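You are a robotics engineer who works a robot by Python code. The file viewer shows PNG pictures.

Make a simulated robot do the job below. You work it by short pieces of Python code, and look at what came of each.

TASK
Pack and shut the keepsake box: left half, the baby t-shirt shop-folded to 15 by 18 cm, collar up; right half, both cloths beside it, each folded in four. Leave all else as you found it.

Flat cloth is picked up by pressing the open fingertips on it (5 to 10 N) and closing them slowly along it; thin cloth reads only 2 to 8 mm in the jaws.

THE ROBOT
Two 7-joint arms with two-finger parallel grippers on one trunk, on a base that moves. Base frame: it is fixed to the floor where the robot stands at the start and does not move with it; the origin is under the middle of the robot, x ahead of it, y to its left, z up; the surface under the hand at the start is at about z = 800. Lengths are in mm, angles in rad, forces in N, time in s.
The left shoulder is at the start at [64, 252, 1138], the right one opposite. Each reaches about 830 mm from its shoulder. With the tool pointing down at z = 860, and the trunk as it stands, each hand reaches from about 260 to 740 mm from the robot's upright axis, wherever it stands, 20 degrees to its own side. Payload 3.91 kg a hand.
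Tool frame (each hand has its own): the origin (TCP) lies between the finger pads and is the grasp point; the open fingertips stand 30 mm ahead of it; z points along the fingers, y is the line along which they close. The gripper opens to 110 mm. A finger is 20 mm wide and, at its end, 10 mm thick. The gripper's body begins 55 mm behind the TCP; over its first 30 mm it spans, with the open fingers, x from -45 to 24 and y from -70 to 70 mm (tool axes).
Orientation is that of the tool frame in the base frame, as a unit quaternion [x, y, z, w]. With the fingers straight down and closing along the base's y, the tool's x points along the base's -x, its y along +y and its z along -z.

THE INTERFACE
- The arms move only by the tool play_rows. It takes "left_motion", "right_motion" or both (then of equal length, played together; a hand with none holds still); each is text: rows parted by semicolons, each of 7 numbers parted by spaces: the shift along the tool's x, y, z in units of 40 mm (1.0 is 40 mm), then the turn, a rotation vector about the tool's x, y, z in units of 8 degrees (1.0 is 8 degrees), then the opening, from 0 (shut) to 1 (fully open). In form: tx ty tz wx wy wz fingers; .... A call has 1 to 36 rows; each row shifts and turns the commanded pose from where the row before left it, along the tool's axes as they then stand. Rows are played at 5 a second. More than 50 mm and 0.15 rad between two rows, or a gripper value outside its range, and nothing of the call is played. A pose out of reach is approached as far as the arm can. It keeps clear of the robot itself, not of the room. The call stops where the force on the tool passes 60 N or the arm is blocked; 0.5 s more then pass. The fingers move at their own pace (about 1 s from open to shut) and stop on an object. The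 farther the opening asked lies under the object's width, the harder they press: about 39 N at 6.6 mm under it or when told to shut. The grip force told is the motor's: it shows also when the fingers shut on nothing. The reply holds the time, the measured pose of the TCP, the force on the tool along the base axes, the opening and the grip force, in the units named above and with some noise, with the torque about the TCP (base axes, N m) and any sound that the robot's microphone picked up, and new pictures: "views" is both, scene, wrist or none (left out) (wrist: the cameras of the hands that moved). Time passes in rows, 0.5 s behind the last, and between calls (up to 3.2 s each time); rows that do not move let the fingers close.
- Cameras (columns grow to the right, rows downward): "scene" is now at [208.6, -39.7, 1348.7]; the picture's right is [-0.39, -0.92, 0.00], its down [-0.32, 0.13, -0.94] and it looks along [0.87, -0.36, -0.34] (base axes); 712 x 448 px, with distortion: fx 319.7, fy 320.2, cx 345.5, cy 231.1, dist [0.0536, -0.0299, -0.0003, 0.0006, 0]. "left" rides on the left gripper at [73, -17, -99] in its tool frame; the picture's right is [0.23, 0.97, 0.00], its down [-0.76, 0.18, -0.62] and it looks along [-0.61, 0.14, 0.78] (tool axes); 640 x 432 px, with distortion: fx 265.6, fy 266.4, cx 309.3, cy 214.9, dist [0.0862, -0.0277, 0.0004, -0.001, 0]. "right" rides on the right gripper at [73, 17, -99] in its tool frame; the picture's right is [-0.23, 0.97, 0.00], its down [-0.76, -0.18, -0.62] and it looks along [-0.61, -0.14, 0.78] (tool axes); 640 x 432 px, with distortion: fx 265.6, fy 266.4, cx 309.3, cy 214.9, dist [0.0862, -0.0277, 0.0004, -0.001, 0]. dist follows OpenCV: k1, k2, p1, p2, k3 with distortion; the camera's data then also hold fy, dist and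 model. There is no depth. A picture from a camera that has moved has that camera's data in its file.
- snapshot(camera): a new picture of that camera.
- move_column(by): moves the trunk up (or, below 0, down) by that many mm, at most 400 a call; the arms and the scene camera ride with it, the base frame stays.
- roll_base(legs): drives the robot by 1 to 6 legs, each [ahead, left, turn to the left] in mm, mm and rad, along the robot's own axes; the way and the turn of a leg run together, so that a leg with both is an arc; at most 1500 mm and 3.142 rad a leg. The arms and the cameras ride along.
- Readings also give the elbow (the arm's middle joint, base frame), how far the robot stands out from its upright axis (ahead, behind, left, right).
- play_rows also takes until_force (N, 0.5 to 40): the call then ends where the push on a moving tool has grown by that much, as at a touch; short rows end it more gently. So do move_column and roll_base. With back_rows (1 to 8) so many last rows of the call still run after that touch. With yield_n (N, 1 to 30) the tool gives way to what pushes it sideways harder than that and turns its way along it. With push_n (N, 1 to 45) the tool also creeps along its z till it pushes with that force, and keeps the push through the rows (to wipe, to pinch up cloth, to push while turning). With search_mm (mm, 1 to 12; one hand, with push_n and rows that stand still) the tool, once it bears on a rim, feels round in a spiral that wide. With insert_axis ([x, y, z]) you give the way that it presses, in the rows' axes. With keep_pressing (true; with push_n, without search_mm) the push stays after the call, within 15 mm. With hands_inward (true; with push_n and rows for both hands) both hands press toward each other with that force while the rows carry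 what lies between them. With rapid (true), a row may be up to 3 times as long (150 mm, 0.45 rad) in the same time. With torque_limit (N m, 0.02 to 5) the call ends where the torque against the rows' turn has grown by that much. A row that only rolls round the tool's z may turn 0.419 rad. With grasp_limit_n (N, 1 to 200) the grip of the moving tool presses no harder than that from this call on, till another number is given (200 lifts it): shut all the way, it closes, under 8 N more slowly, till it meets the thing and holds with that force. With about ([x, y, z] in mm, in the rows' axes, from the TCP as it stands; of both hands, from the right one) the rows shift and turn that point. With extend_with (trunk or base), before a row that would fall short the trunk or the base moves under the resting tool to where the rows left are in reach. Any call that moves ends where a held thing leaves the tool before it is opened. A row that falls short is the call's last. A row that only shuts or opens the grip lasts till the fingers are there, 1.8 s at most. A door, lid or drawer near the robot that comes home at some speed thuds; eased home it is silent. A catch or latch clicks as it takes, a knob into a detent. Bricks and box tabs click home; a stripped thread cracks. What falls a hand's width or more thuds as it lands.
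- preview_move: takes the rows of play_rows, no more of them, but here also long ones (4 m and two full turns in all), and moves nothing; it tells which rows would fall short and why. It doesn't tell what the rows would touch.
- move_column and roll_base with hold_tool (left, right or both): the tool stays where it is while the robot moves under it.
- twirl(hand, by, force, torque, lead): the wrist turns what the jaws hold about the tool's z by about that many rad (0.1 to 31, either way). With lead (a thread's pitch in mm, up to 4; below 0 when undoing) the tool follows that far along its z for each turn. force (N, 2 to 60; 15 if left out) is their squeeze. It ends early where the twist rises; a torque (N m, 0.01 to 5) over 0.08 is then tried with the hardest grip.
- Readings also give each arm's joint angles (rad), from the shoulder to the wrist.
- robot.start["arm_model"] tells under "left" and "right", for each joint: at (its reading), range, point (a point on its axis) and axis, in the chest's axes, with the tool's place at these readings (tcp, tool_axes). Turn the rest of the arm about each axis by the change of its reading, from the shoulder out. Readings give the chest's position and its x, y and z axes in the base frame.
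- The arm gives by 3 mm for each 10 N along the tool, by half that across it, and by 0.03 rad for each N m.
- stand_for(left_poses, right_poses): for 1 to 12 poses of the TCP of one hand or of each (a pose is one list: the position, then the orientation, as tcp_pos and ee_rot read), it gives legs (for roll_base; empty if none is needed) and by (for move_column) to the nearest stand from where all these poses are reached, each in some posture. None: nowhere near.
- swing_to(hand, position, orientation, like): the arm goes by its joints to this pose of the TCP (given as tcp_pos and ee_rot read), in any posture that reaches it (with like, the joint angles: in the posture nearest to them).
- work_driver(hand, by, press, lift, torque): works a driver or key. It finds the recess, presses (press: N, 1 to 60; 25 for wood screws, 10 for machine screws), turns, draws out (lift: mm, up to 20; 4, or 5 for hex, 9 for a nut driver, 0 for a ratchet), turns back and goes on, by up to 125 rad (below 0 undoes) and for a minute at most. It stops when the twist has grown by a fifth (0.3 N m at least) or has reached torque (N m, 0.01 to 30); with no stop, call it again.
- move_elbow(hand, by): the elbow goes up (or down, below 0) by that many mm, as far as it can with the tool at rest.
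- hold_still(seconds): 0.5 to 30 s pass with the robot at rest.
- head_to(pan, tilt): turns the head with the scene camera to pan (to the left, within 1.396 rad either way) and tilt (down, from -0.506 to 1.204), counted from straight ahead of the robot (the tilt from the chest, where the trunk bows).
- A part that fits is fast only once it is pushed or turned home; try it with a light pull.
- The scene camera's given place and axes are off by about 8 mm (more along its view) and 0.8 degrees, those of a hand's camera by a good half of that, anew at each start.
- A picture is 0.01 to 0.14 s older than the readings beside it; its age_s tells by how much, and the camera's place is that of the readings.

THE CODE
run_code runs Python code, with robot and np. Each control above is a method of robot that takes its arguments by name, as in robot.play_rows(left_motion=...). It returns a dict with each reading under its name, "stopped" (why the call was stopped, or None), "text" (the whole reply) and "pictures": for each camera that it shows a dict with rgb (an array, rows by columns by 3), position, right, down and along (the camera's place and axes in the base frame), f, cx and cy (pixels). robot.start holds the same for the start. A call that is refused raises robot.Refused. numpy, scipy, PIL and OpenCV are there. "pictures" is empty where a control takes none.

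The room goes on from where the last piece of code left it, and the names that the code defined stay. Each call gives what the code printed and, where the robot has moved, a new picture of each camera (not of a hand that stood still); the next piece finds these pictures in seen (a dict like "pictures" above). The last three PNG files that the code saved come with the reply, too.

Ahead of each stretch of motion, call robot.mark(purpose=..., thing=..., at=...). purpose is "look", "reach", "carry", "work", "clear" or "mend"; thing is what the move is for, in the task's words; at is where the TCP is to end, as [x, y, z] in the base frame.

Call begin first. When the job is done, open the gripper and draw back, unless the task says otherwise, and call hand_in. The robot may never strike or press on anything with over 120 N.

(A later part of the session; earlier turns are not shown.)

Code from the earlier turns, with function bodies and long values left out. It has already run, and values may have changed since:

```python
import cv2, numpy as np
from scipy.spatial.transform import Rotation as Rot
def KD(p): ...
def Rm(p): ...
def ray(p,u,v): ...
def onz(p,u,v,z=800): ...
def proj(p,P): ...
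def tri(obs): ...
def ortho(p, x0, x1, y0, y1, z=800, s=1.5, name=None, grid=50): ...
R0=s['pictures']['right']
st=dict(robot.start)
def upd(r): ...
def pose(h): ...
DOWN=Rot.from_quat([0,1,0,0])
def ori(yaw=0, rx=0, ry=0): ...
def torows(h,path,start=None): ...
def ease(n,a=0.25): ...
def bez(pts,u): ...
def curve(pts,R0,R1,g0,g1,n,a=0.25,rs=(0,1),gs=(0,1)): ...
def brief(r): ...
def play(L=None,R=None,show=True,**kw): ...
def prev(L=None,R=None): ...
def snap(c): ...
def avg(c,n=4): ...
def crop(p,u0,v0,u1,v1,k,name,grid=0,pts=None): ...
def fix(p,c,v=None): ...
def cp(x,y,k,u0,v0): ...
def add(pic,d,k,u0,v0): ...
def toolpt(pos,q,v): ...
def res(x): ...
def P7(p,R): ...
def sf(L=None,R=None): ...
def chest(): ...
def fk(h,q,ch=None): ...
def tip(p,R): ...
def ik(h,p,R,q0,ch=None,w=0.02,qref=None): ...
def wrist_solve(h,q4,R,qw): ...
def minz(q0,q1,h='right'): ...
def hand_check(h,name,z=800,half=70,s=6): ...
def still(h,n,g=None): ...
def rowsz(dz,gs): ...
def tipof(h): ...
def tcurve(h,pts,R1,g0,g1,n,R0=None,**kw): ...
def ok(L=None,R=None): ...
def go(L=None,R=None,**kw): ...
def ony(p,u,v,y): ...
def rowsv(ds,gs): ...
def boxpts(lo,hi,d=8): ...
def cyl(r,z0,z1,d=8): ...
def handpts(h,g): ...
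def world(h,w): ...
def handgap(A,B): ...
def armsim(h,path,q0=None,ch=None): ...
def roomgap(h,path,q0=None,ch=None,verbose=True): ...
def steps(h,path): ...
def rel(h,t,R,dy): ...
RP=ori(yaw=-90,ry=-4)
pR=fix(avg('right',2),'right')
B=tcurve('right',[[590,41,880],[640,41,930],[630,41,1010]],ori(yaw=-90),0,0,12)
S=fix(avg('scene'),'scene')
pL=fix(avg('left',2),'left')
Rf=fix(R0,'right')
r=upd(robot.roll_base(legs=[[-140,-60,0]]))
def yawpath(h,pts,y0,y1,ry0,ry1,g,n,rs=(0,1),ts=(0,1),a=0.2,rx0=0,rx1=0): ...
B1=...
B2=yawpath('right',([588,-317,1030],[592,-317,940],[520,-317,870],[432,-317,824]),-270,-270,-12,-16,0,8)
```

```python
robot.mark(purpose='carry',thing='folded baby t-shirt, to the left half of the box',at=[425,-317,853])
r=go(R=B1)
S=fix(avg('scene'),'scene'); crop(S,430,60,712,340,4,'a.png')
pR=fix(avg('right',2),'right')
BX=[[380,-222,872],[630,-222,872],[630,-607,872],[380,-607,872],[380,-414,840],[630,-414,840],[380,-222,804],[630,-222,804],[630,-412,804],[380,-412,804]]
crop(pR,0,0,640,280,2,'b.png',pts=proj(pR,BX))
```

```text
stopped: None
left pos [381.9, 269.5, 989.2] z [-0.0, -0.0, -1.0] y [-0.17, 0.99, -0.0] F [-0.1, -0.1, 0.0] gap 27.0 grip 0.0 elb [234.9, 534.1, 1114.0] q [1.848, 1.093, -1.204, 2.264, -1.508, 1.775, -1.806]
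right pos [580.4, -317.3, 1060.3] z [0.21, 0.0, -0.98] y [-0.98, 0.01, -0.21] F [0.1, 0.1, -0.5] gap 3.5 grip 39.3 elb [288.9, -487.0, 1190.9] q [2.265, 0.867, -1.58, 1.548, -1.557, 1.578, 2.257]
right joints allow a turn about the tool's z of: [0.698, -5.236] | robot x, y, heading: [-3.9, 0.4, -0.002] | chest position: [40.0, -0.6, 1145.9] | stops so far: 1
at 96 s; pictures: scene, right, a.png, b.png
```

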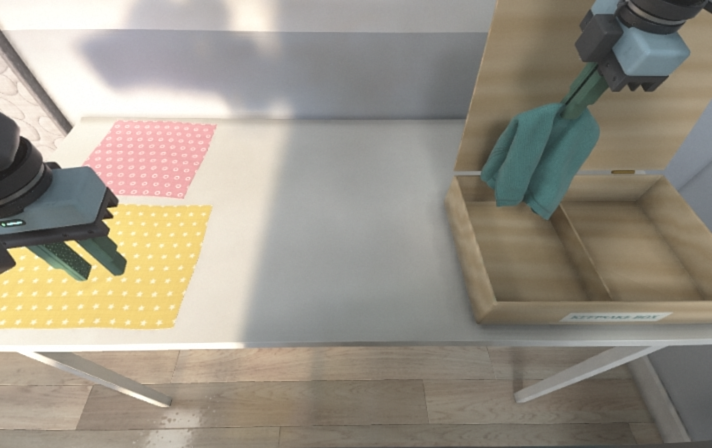

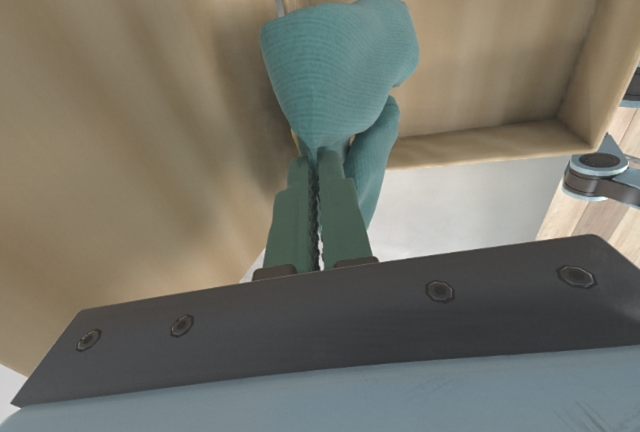

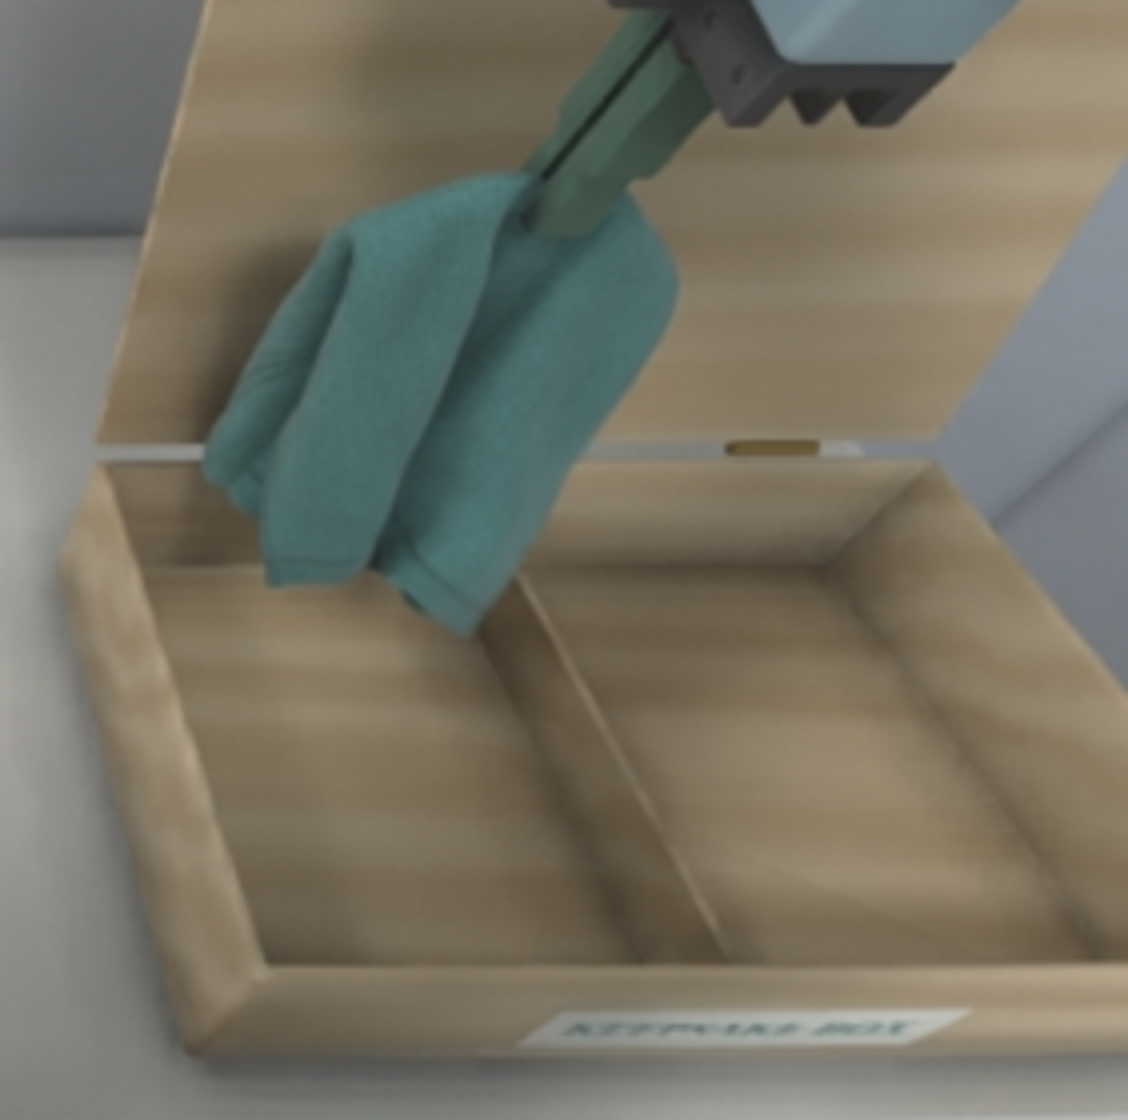

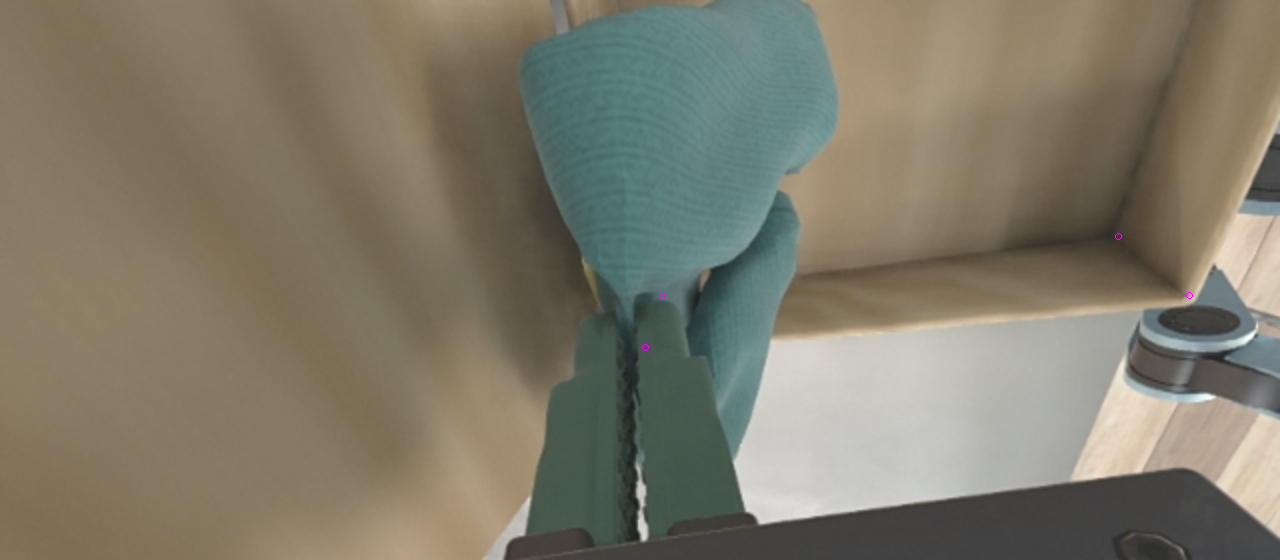

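```python
for sp in [(546.3,218.8),(497,205.8),(519.5,204.5),(481,176),(486,182)]:
    print(sp,[onz(S,*sp,z).round().tolist() for z in (850,870,890)])
for hp in [(391,95.5),(394.5,86),(417,60),(402,2)]:
    print(hp,[onz(pR,*hp,z).round().tolist() for z in (850,870,890,950)])
    print('   ',[(tri([(S,*sp),(pR,*hp)])[0].round().tolist(),round(tri([(S,*sp),(pR,*hp)])[1][0],1)) for sp in [(546.3,218.8),(497,205.8),(519.5,204.5)]])
pL=fix(avg('left',2),'left')
```

```text
(546.3, 218.8) [[545.0, -367.0, 850.0], [529.0, -351.0, 870.0], [513.0, -334.0, 890.0]]
(497, 205.8) [[576.0, -290.0, 850.0], [558.0, -277.0, 870.0], [541.0, -264.0, 890.0]]
(519.5, 204.5) [[579.0, -332.0, 850.0], [561.0, -317.0, 870.0], [543.0, -302.0, 890.0]]
(481, 176) [[654.0, -282.0, 850.0], [633.0, -269.0, 870.0], [612.0, -257.0, 890.0]]
(486, 182) [[637.0, -287.0, 850.0], [617.0, -274.0, 870.0], [597.0, -261.0, 890.0]]
(391, 95.5) [[548.0, -291.0, 850.0], [548.0, -298.0, 870.0], [548.0, -304.0, 890.0], [548.0, -323.0, 950.0]]
    [([530.0, -320.0, 895.0], 22.7), ([556.0, -288.0, 862.0], 10.5), ([547.0, -304.0, 887.0], 1.1)]
(394.5, 86) [[545.0, -300.0, 850.0], [545.0, -305.0, 870.0], [545.0, -311.0, 890.0], [546.0, -328.0, 950.0]]
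    [([530.0, -324.0, 892.0], 19.6), ([555.0, -292.0, 860.0], 14.4), ([547.0, -308.0, 884.0], 2.3)]
(417, 60) [[525.0, -318.0, 850.0], [526.0, -322.0, 870.0], [528.0, -327.0, 890.0], [533.0, -340.0, 950.0]]
    [([522.0, -332.0, 887.0], 8.1), ([544.0, -300.0, 863.0], 27.3), ([537.0, -315.0, 884.0], 14.2)]
(402, 2) [[538.0, -362.0, 850.0], [539.0, -364.0, 870.0], [539.0, -365.0, 890.0], [541.0, -370.0, 950.0]]
    [([539.0, -362.0, 857.0], 1.0), ([562.0, -330.0, 836.0], 40.0), ([555.0, -344.0, 858.0], 25.0)]
at 96 s; pictures: none, as the robot has not moved
```

```python
B1=yawpath('right',[[578,-317,1000],[600,-317,985],[612,-317,974]],-270,-270,-12,-18,0,5,a=0.2)
B2=yawpath('right',([612,-317,974],[545,-317,968],[455,-317,895],[430,-317,824]),-270,-270,-18,-16,0,14)
roomgap('right',B1+B2); print(ok(R=B1+B2))
r=go(R=B1+B2[:7])
S=fix(avg('scene'),'scene'); crop(S,430,100,712,340,4,'a.png'); print(tipof('right')[0])
```

```text
right hand-lid 35 hand-box 17 arm-lid 116 arm-box 114 lowest 821 ikerr 0.0 q end [ 1.92  1.23 -1.79  2.24 -2.07  1.2   2.68] elbow [ 193. -557. 1114.]
True
stopped: None
left pos [382.0, 269.6, 989.2] z [-0.0, -0.0, -1.0] y [-0.17, 0.99, -0.0] F [0.1, -0.2, 0.0] gap 27.0 grip 0.1 elb [234.9, 534.2, 1116.1] q [1.841, 1.094, -1.208, 2.264, -1.515, 1.77, -1.808]
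right pos [494.2, -317.8, 949.8] z [0.29, -0.0, -0.96] y [-0.96, -0.0, -0.29] F [-0.1, 0.3, -0.2] gap 3.5 grip 38.8 elb [226.0, -541.1, 1143.9] q [2.079, 1.129, -1.648, 2.037, -1.806, 1.353, 2.505]
right joints allow a turn about the tool's z of: [0.524, -5.411] | robot x, y, heading: [-3.9, 0.4, -0.002] | chest position: [39.6, -0.4, 1148.1] | stops so far: 1
[ 502.89 -317.84  921.09]
at 99 s; pictures: scene, right, a.png
```

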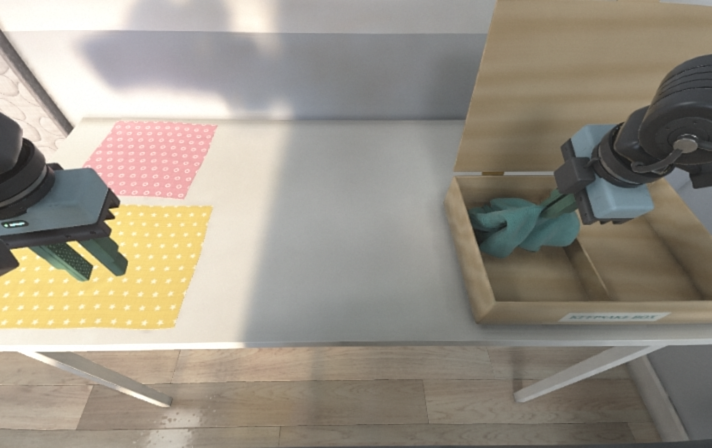

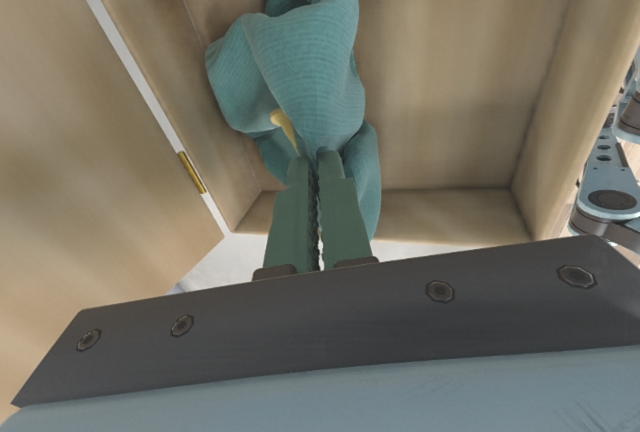

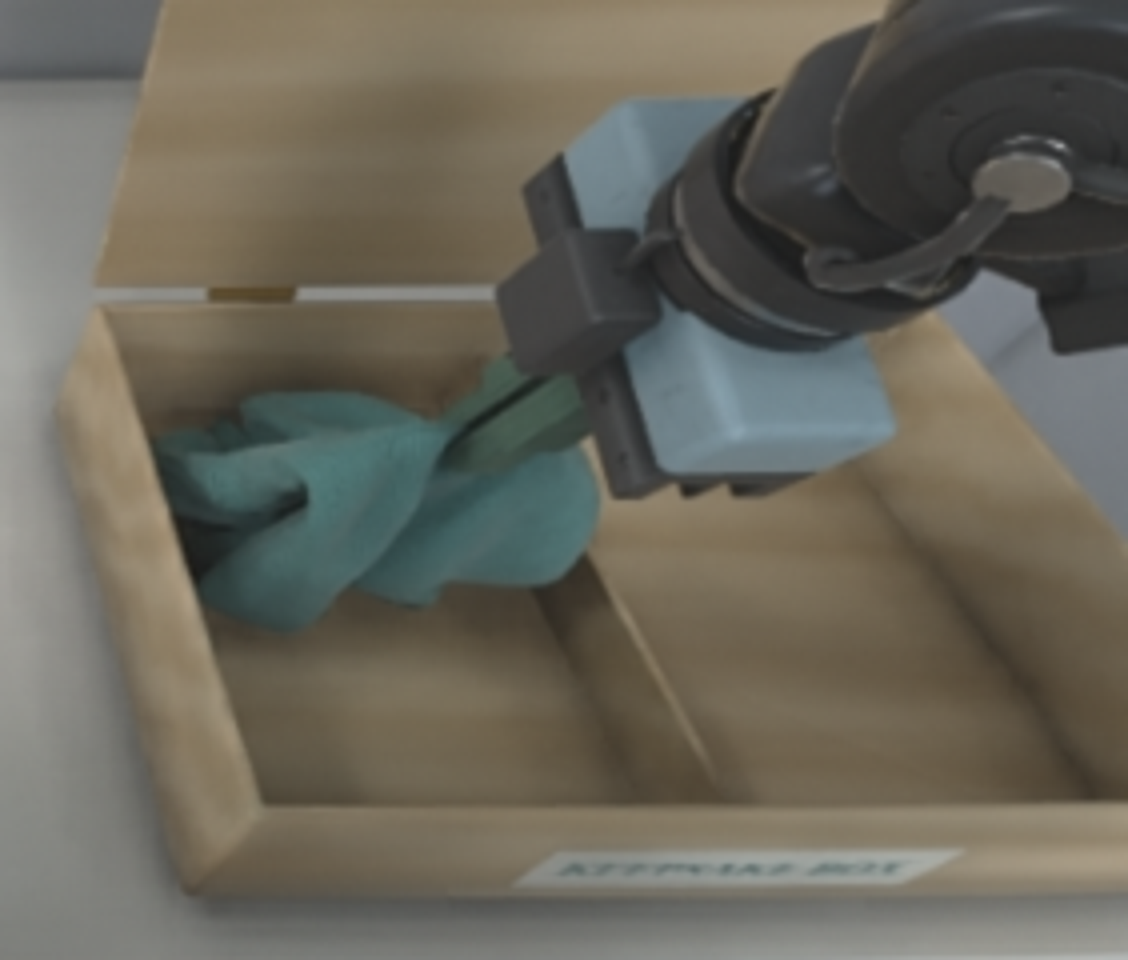

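```python
B3=yawpath('right',[[450,-317,905],[422,-317,870],[424,-317,826]],-270,-270,-17,-14,0,8)
roomgap('right',B3)
r=go(R=B3)
S=fix(avg('scene'),'scene'); crop(S,430,140,712,340,4,'a.png'); print(tipof('right')[0])
```

```text
right hand-lid 133 hand-box 14 arm-lid 212 arm-box 118 lowest 824 ikerr 0.0 q end [ 1.9   1.23 -1.77  2.23 -2.03  1.22  2.66] elbow [ 192. -557. 1116.]
stopped: None
left pos [381.9, 269.5, 989.2] z [-0.0, -0.0, -1.0] y [-0.17, 0.99, -0.0] F [-0.1, -0.2, 0.0] gap 27.0 grip 0.1 elb [233.9, 534.0, 1116.9] q [1.836, 1.094, -1.211, 2.262, -1.518, 1.768, -1.81]
right pos [417.9, -317.2, 855.7] z [0.25, -0.0, -0.97] y [-0.97, -0.0, -0.25] F [0.1, 0.1, 0.5] gap 3.5 grip 38.9 elb [191.0, -557.3, 1115.1] q [1.885, 1.236, -1.758, 2.232, -2.044, 1.223, 2.662]
right joints allow a turn about the tool's z of: [0.349, -5.76] | robot x, y, heading: [-3.9, 0.4, -0.002] | chest position: [39.1, -0.3, 1149.8] | stops so far: 1
[ 425.43 -317.24  826.66]
at 102 s; pictures: scene, right, a.png
```

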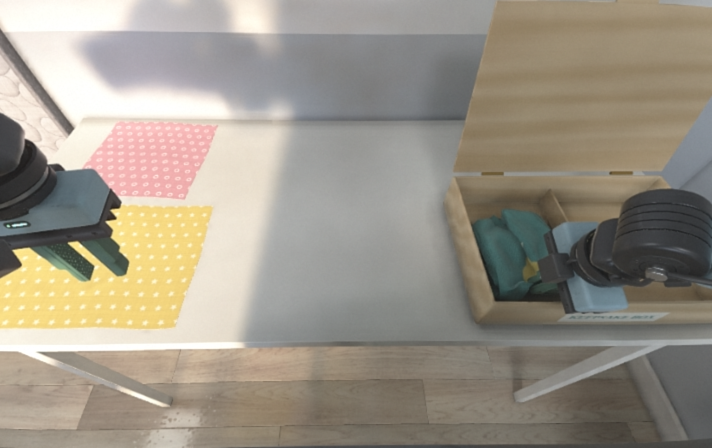

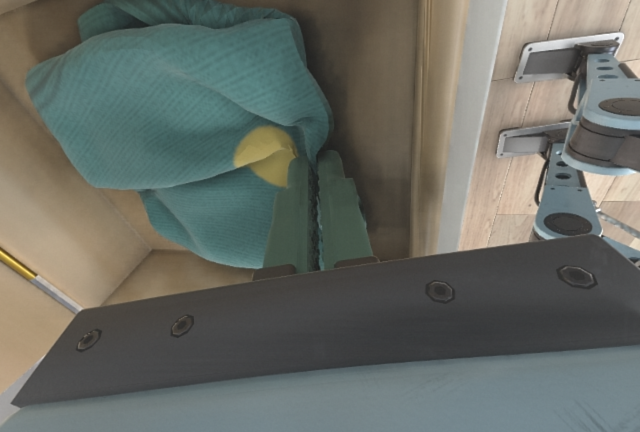

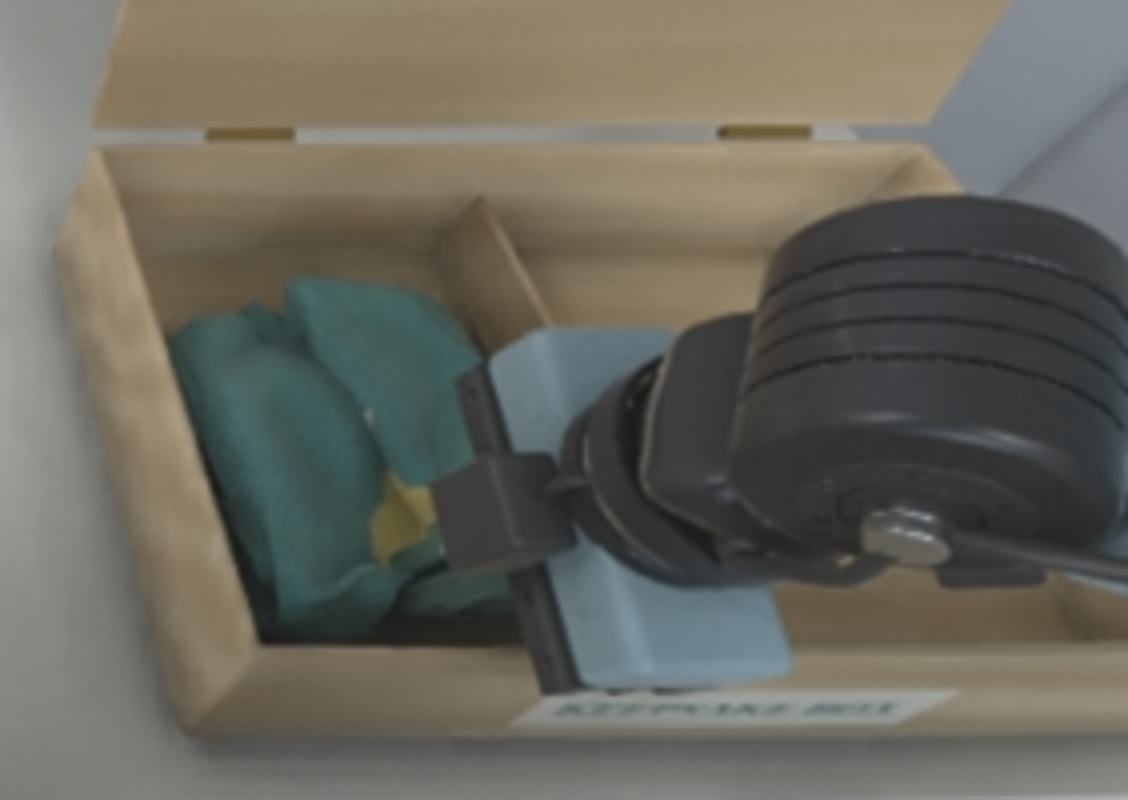

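```python
S=fix(avg('scene',8),'scene'); pR=fix(avg('right',4),'right')
ortho(S,370,650,-430,-200,z=835,s=4,name='a.png',grid=20); ortho(pR,370,650,-430,-200,z=835,s=4,name='b.png',grid=20)
crop(pR,0,0,440,320,3,'c.png')
```

```text
at 102 s; pictures: a.png, b.png, c.png
```

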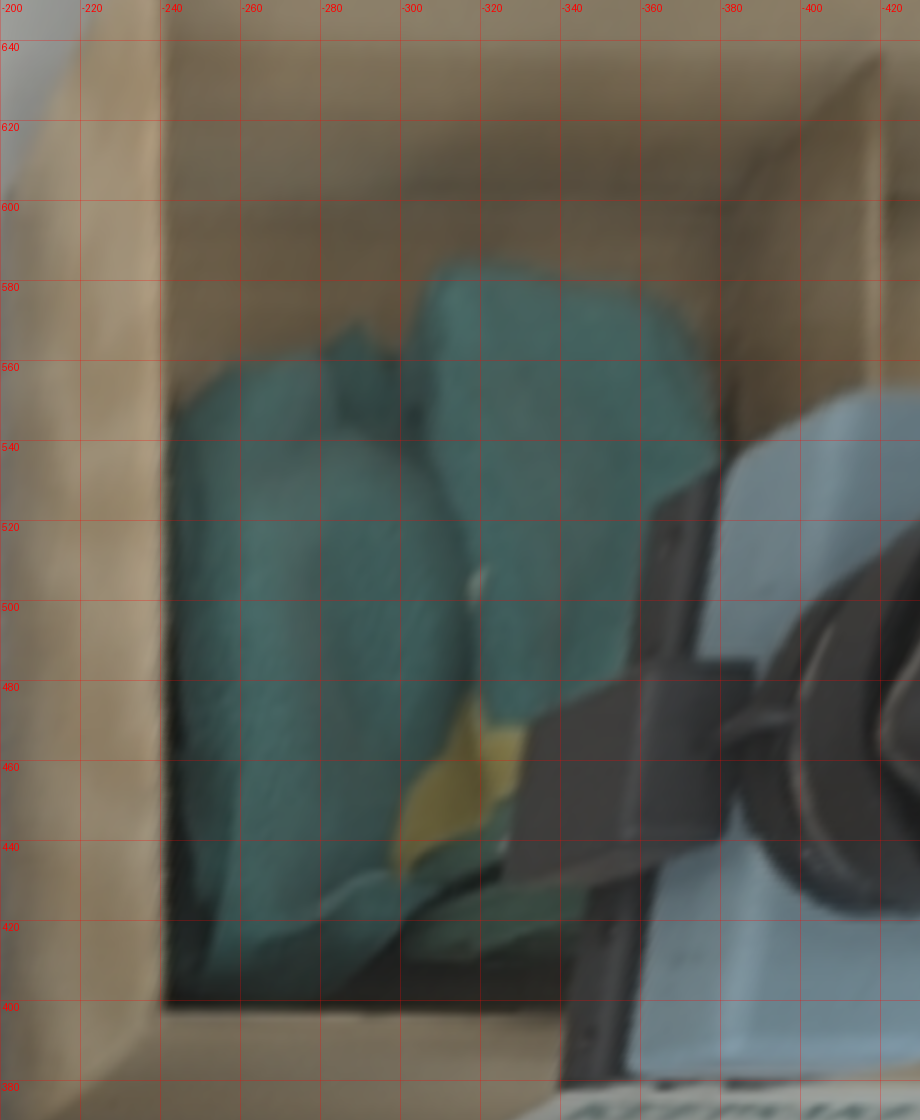

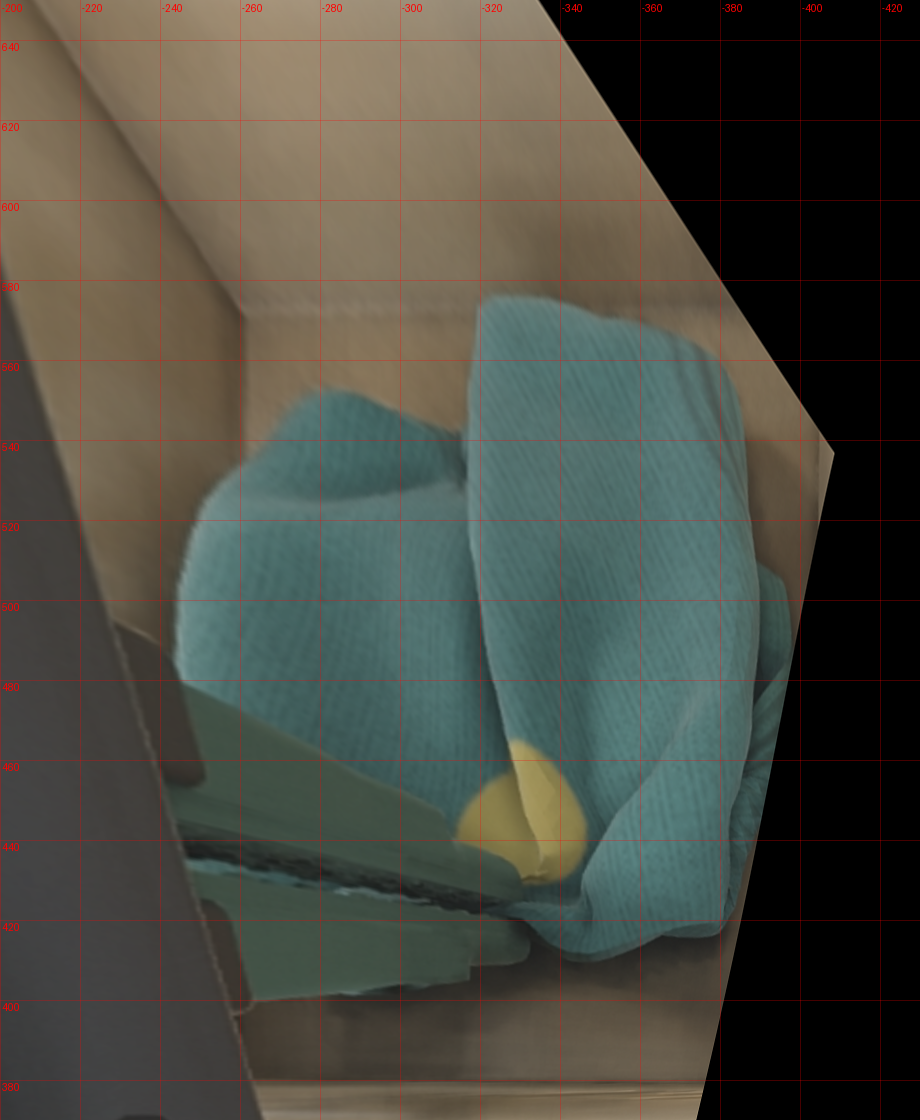

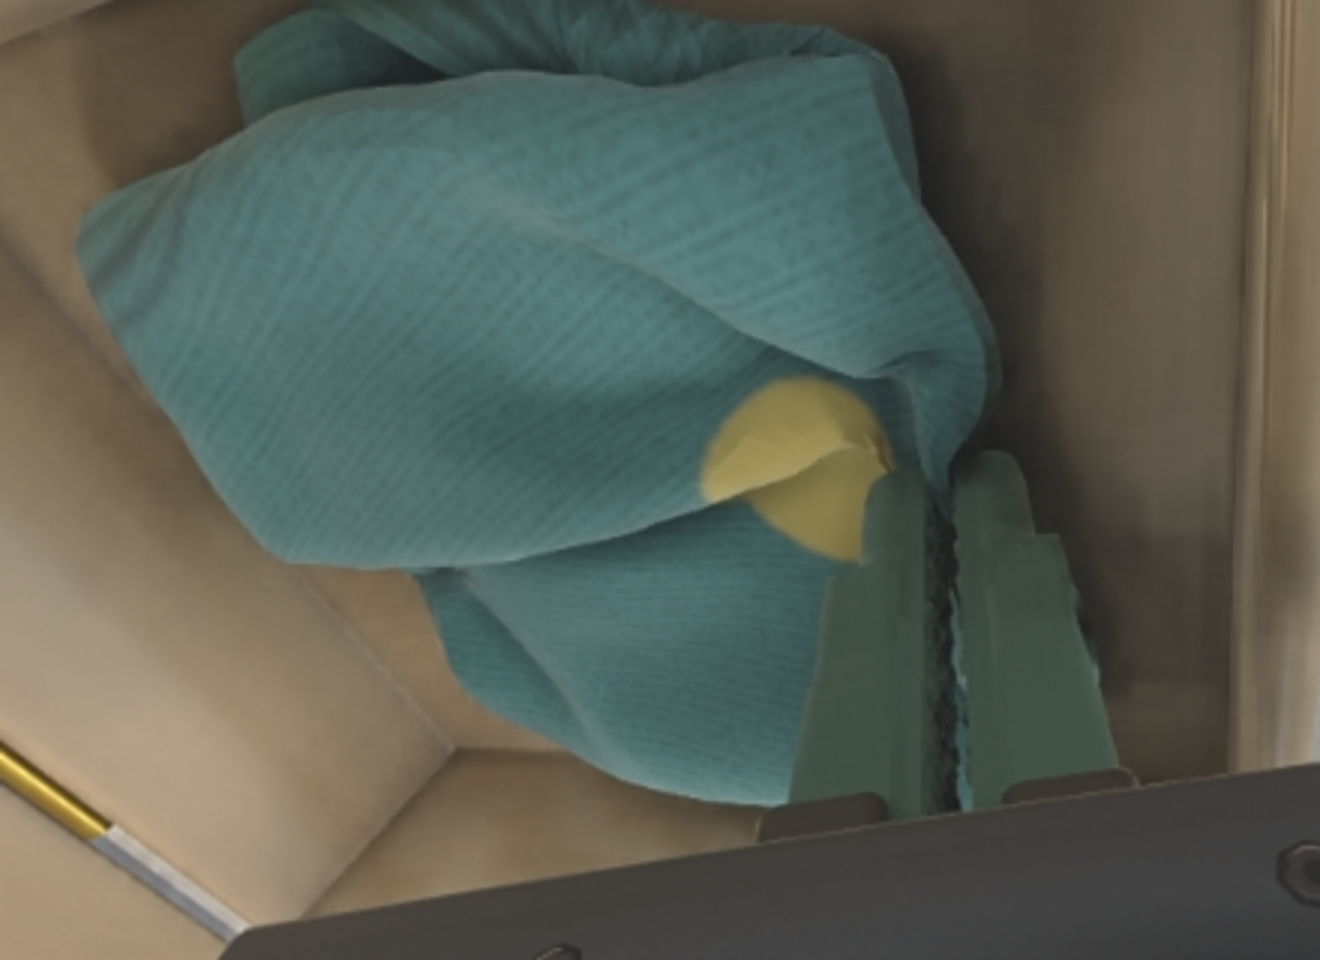

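```python
def camfrom(h,p,R):
    s=-1 if h=='left' else 1
    q=dict(robot.start['pictures'][h]); p0=np.array(robot.start[h+'_tcp_pos']); R0_=Rot.from_quat(robot.start[h+'_ee_rot']); D=R*R0_.inv()
    q['position']=np.array(p)+D.apply(np.array(q['position'])-p0)
    for k in ('right','down','along'): q[k]=D.apply(np.array(q[k]))
    return fix(q,h)
c=camfrom('right',[493.3,-20.5,1035.9],ori(yaw=-90))
print('cabinet foot',onz(c,240,207,0),onz(c,120,228,0),onz(c,0,252,0))
c1=camfrom('right',[417.9,-317.2,855.7],ori(yaw=-270,ry=-14.5))
print('feet',onz(c1,515,78,0),onz(c1,525,42,0),onz(c1,498,155,0),onz(c1,622,35,0))
print('knee',tri([(c1,612,105),(camfrom('right',[580.4,-317.3,1060.3],ori(yaw=-270,ry=-12)),600,160)]),tri([(c1,565,222),(camfrom('right',[580.4,-317.3,1060.3],ori(yaw=-270,ry=-12)),600,160)]))
C1=yawpath('right',[[440,-317,900],[500,-317,960],[500,-317,1075],[470,-200,1070]],-270,-265,-14,0,0,12,a=0.15)
C2=yawpath('right',([470,-200,1070],[440,-90,1068],[345,25,1060],[345,25,965]),-265,-252,0,12,0,10,a=0.1)
C3=yawpath('right',([345,25,965],[420,25,950],[500,25,880],[555,25,832]),-252,-270,12,10,0,12,a=0.15,rs=(0,.6))
roomgap('right',C1+C2+C3); print(ok(R=C1+C2+C3),steps('right',C1+C2+C3))
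print(np.array([s[0] for s in armsim('right',C1+C2+C3)])[::3].round(2))
print(handgap([(pose('left')[0],pose('left')[1],27)]*34,C1+C2+C3))
```

```text
cabinet foot [ -47.1  -702.26    0.  ] [-733.65 -695.35    0.  ] [-1491.93  -707.87     0.  ]
feet [ 98.73 -73.94   0.  ] [  96.03 -158.35    0.  ] [ 94.12 162.48   0.  ] [ -97.63 -133.42   -0.  ]
knee (array([ 740.44, -629.78, 1512.52]), [41.46167298743467, 41.461672987434504]) (array([ 84.47,  82.51, 422.88]), [2.062239073837126, 2.0622390738370333])
right hand-lid 141 hand-box 22 arm-lid 168 arm-box 132 lowest 830 ikerr 0.0 q end [ 1.93 -0.09 -1.74  0.82 -1.4   1.5   2.46] elbow [ 384. -195. 1104.]
True (np.float64(32.9), 0.049)
[[ 1.92  1.23 -1.74  2.22 -1.98  1.26  2.63]
 [ 2.08  1.16 -1.63  2.1  -1.7   1.44  2.49]
 [ 2.22  1.02 -1.55  1.91 -1.5   1.64  2.41]
 [ 2.32  0.83 -1.5   1.82 -1.34  1.77  2.51]
 [ 2.32  0.69 -1.5   1.81 -1.27  1.77  2.62]
 [ 2.31  0.48 -1.49  1.82 -1.19  1.73  2.78]
 [ 2.27  0.28 -1.49  1.83 -1.16  1.65  2.9 ]
 [ 2.15  0.18 -1.57  1.84 -1.24  1.54  2.91]
 [ 2.13  0.17 -1.62  1.67 -1.28  1.55  2.86]
 [ 2.08  0.12 -1.67  1.43 -1.33  1.53  2.81]
 [ 2.    0.03 -1.72  1.14 -1.37  1.51  2.66]
 [ 1.93 -0.09 -1.74  0.82 -1.4   1.5   2.46]]
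[462. 462. 463. 464. 465. 464. 457. 444. 425. 400. 376. 363. 344. 314. 284. 251. 219. 187. 156. 132. 116. 113. 117. 123. 131. 132. 135. 135. 136. 139. 144.
 153. 162. 168.]
at 102 s; pictures: scene
```

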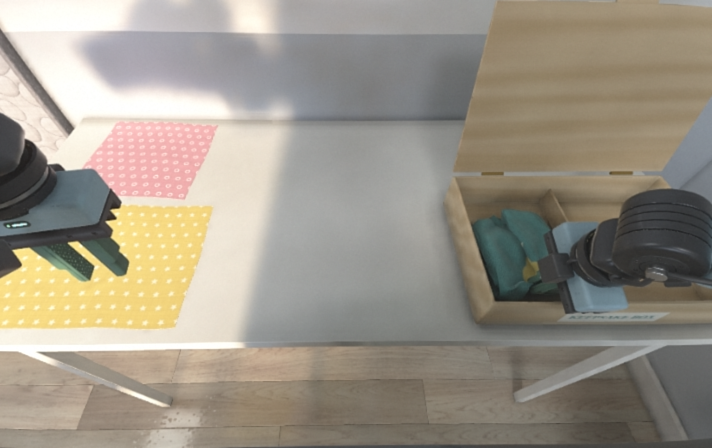

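```python
robot.mark(purpose='mend',thing='baby t-shirt, back to the table to refold',at=[560,25,860])
r=go(R=C1+C2[:7])
S=fix(avg('scene'),'scene')
```

```text
stopped: None
left pos [381.9, 269.5, 989.3] z [-0.0, -0.0, -1.0] y [-0.17, 0.99, -0.0] F [0.1, -0.1, -0.3] gap 27.0 grip 0.1 elb [235.1, 534.0, 1114.1] q [1.848, 1.093, -1.204, 2.264, -1.51, 1.775, -1.806]
right pos [376.5, -10.0, 1064.5] z [-0.15, 0.0, -0.99] y [-0.96, -0.24, 0.15] F [-0.4, 0.0, -0.7] gap 3.5 grip 39.5 elb [371.9, -316.1, 1229.0] q [2.318, 0.281, -1.527, 1.826, -1.126, 1.618, 2.889]
right joints allow a turn about the tool's z of: [0.524, -5.934] | robot x, y, heading: [-3.9, 0.5, -0.002] | chest position: [40.2, -0.3, 1146.1] | stops so far: 1
at 108 s; pictures: scene, right
```

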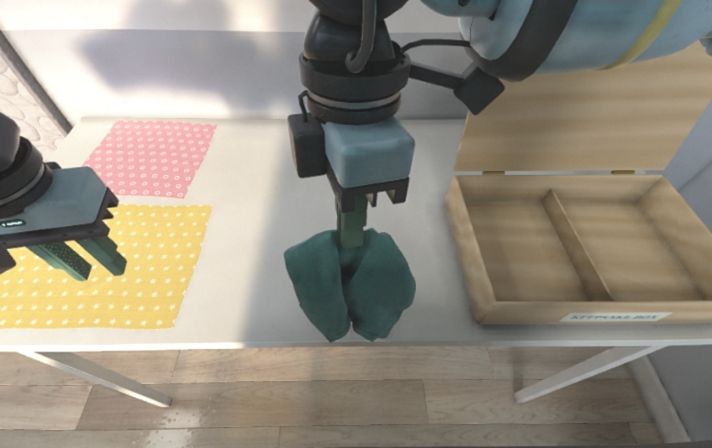

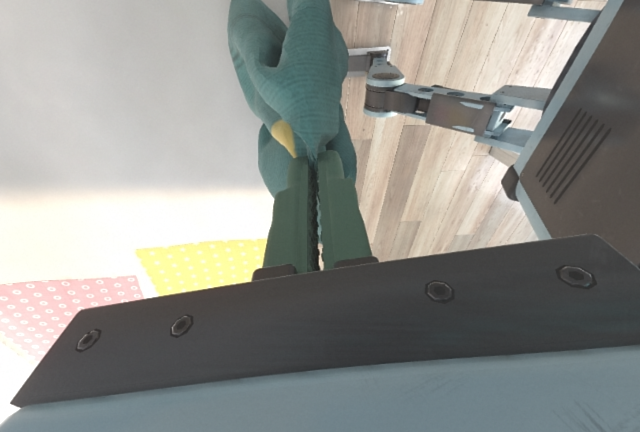

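```python
C2b=yawpath('right',[[330,20,1010],[315,25,980],[322,25,935]],-256,-247,8,14,0,5,a=0.1)
C3=yawpath('right',([322,25,935],[400,25,925],[490,25,880],[560,25,832]),-247,-270,14,9,0,12,a=0.15,rs=(0.1,.7))
print(ok(R=C2b+C3),steps('right',C2b+C3))
r=go(R=C2b+C3)
S=fix(avg('scene'),'scene'); crop(S,230,160,480,380,5,'a.png')
```

```text
True (np.float64(25.6), 0.063)
stopped: None
left pos [381.9, 269.3, 989.3] z [-0.0, -0.0, -1.0] y [-0.17, 0.99, -0.0] F [0.0, -0.1, -0.3] gap 27.0 grip 0.1 elb [235.1, 534.0, 1114.1] q [1.848, 1.093, -1.204, 2.264, -1.51, 1.775, -1.806]
right pos [564.6, 25.8, 860.8] z [-0.16, -0.0, -0.99] y [-0.99, -0.01, 0.16] F [0.1, -0.1, 0.1] gap 3.5 grip 39.0 elb [383.9, -191.9, 1104.1] q [1.955, -0.096, -1.766, 0.805, -1.374, 1.485, 2.442]
right joints allow a turn about the tool's z of: [0.524, -5.411] | robot x, y, heading: [-3.9, 0.4, -0.002] | chest position: [40.2, -0.5, 1146.1] | stops so far: 1
at 114 s; pictures: scene, right, a.png
```

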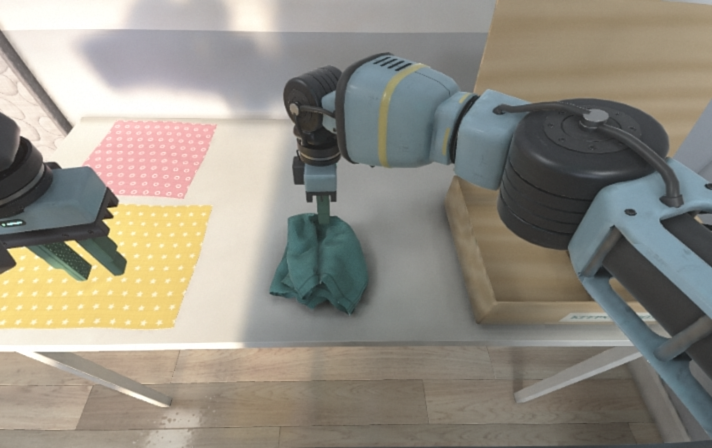

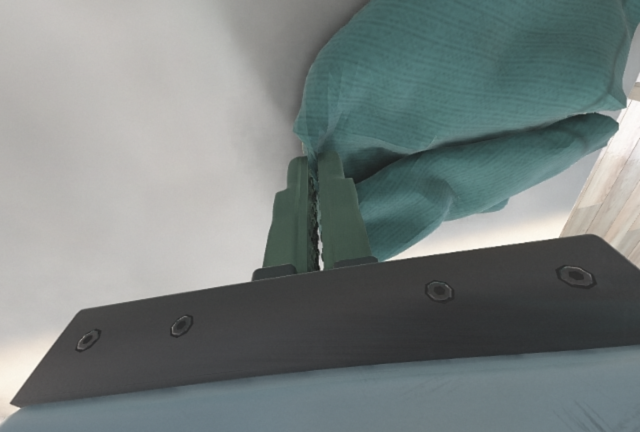

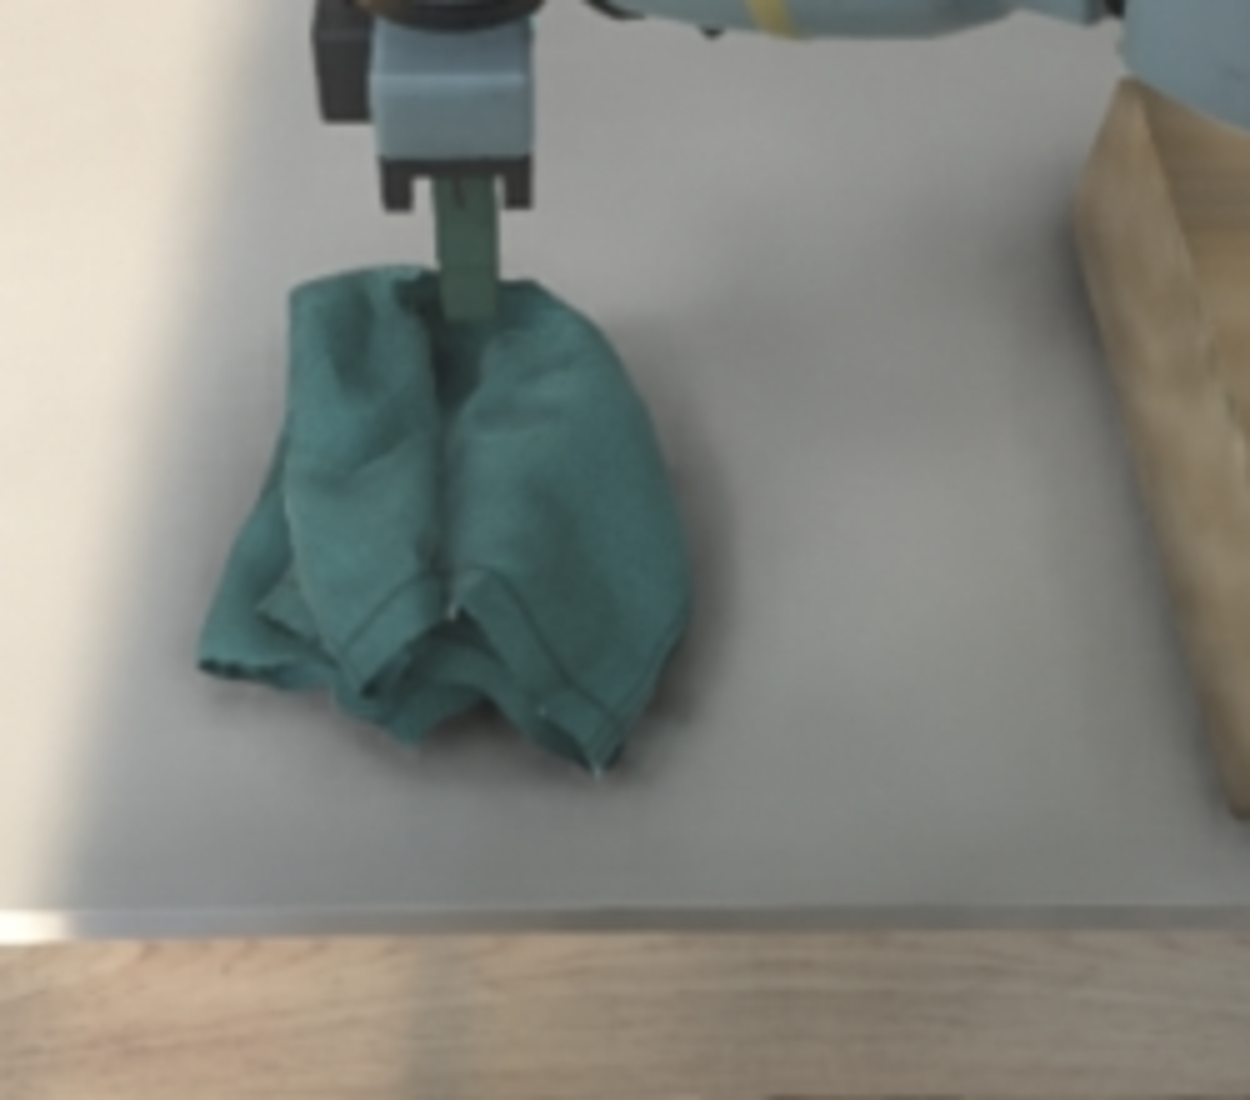

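```python
tr,Rr=tipof('right')
D0=[(tip(tr+[0,0,-4],Rr),Rr,12),(tip(tr+[2,0,-2],Rr),Rr,24),(tip(tr+[6,0,16],Rr),Rr,26),(tip(tr+[10,0,45],Rr),Rr,28)]
D1=yawpath('right',(tr+[10,0,45],tr+[8,-30,110],[500,-130,940],[450,-150,930]),-270,-90,9,0,28,26,a=0.08)
print(steps('right',D0+D1)); roomgap('right',D0+D1)
robot.mark(purpose='clear',thing='baby t-shirt',at=[450,-150,960])
r=go(R=D0+D1)
r=upd(robot.roll_base(legs=[[100,25,0]])); brief(r)
S=fix(avg('scene',6),'scene'); pR=fix(avg('right'),'right'); pL=fix(avg('left'),'left')
crop(S,230,200,480,420,5,'a.png',20)
```

```text
(np.float64(29.3), 0.129)
right hand-lid 110 hand-box 82 arm-lid 150 arm-box 170 lowest 825 ikerr 0.0 q end [ 2.1   0.67 -1.61  1.96 -1.52  1.55 -0.28] elbow [ 336. -437. 1155.]
stopped: None
left pos [381.9, 269.5, 989.2] z [-0.0, -0.0, -1.0] y [-0.17, 0.99, -0.0] F [0.1, -0.2, -0.1] gap 27.0 grip 0.1 elb [235.1, 534.0, 1114.1] q [1.848, 1.093, -1.204, 2.264, -1.508, 1.775, -1.806]
right pos [448.5, -149.4, 960.1] z [0.01, 0.0, -1.0] y [1.0, -0.01, 0.01] F [0.1, 0.0, -0.1] gap 28.9 grip 0.1 elb [334.9, -438.0, 1154.1] q [2.103, 0.675, -1.607, 1.976, -1.529, 1.55, -0.267]
right joints allow a turn about the tool's z of: [3.316, -2.618] | robot x, y, heading: [-3.9, 0.4, -0.002] | chest position: [40.3, -0.4, 1145.9] | stops so far: 1
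stopped: None
left pos [483.3, 296.9, 988.7] z [-0.0, -0.0, -1.0] y [-0.17, 0.98, -0.0] F [0.1, 0.0, -0.1] gap 27.0 grip 0.0 elb [335.0, 560.9, 1114.0] q [1.848, 1.093, -1.204, 2.264, -1.508, 1.775, -1.806]
right pos [551.2, -122.3, 959.8] z [0.01, 0.0, -1.0] y [1.0, -0.01, 0.01] F [0.0, 0.1, -0.2] gap 28.9 grip 0.1 elb [437.8, -411.1, 1154.0] q [2.103, 0.675, -1.607, 1.976, -1.529, 1.552, -0.265]
robot x, y, heading: [95.3, 26.9, 0.001] | chest position: [142.5, 25.7, 1146.1] | stops so far: 1
at 122 s; pictures: scene, right, left, a.png
```

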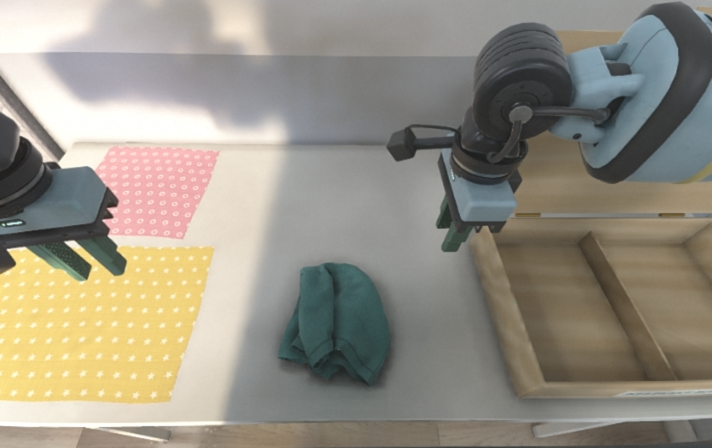

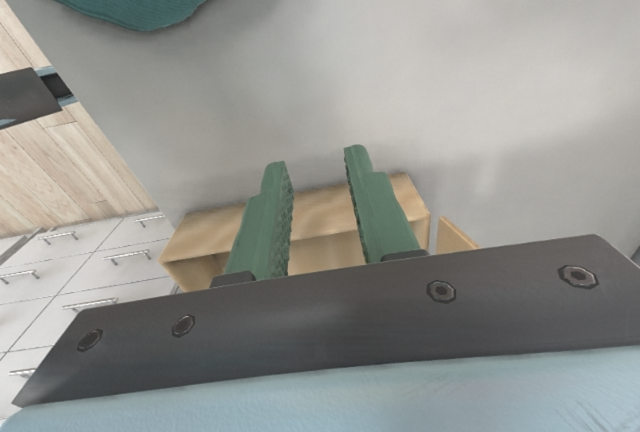

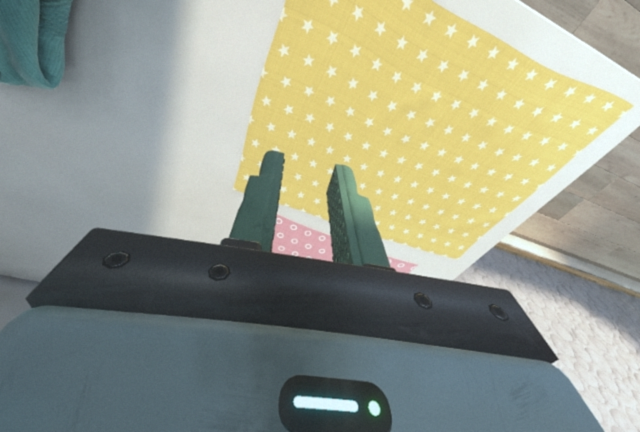

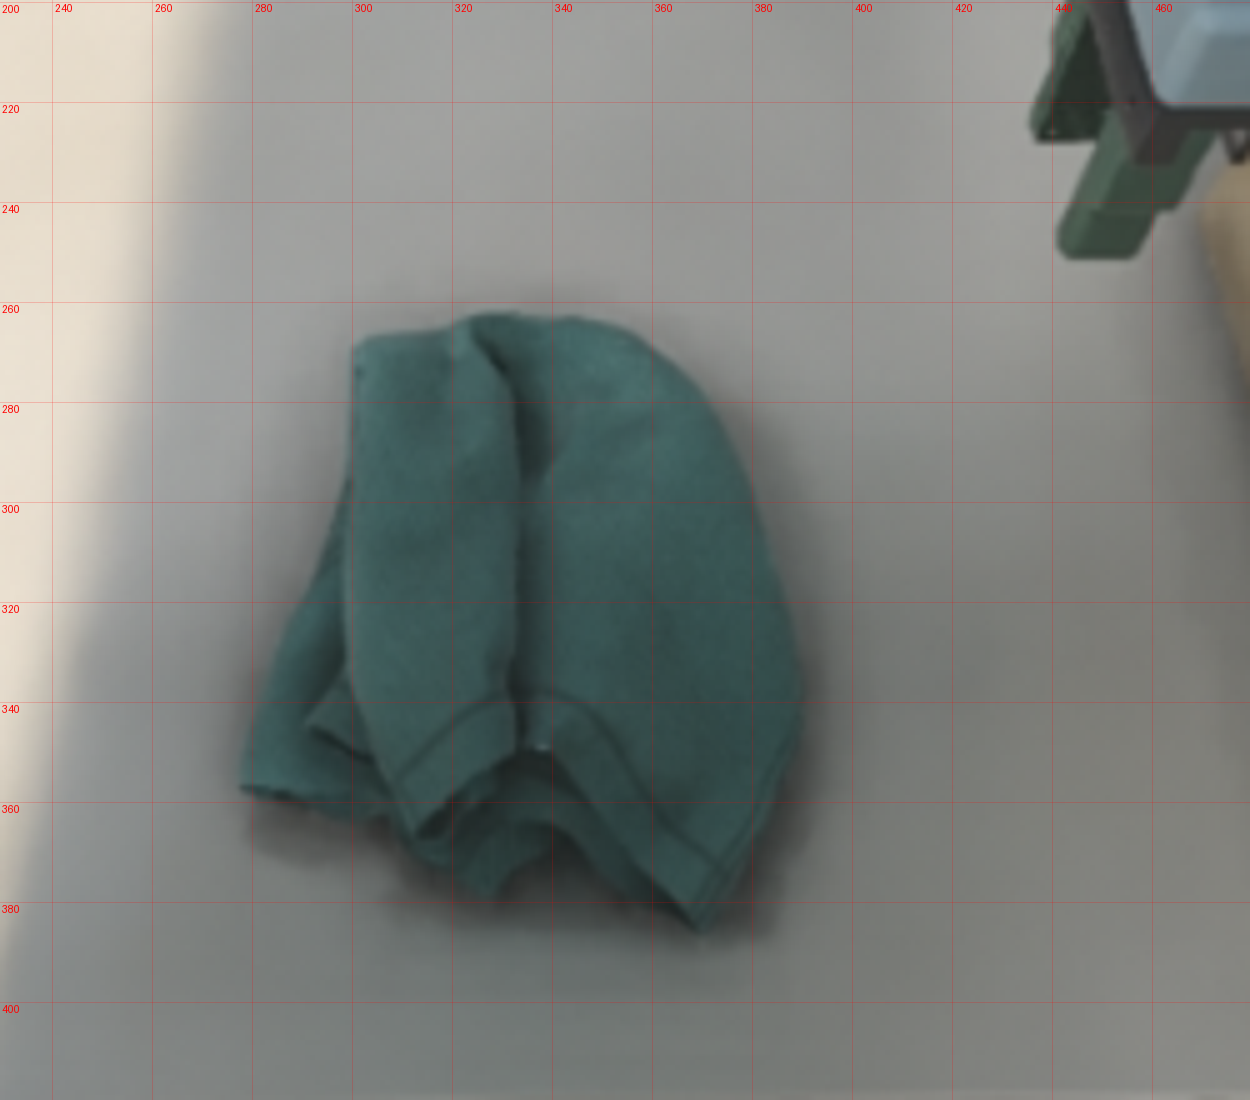

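```python
def moved(p,frm,to):
    q=dict(p); D=Rot.from_euler('z',to[2]-frm[2])
    q['position']=D.apply(np.array(p['position'])-[frm[0],frm[1],0])+[to[0],to[1],0]
    for k in ('right','down','along'): q[k]=D.apply(np.array(p[k]))
    return q
Sp=moved(S,(142.5,25.7,0.001),(40.2,-0.5,-0.002))
for n_,a,b in [('R',(348.9,313.9),(369.5,386)),('L',(302.5,298.5),(312.5,367)),('C',(320.5,281.9),(335,350)),('shL',(269,292),(277.5,357)),('neck',(312,308.5),(327,379)),('cuff',(281.5,281.5),(290.5,345)),('yel',(174,328),(170.5,402))]:
    print(n_,tri([(Sp,*a),(S,*b)]))
ortho(S,350,620,-100,180,z=815,s=4,name='a.png',grid=20);
```

```text
R (array([387.57, -16.79, 808.78]), [0.45021634993017684, 0.4502163499302272])
L (array([412.  ,  59.71, 812.55]), [2.972594281916451, 2.9725942819164954])
C (array([425.86,  28.94, 842.  ]), [1.9554192642908377, 1.9554192642908257])
shL (array([427.06, 113.58, 807.05]), [0.6247954344967778, 0.6247954344967638])
neck (array([396.53,  41.5 , 809.86]), [0.5314359801540207, 0.5314359801540292])
cuff (array([441.07,  94.32, 816.1 ]), [1.4818917429038858, 1.4818917429038838])
yel (array([374.15, 253.06, 795.45]), [0.006926206731666585, 0.006926206731690032])
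at 122 s; pictures: a.png
```

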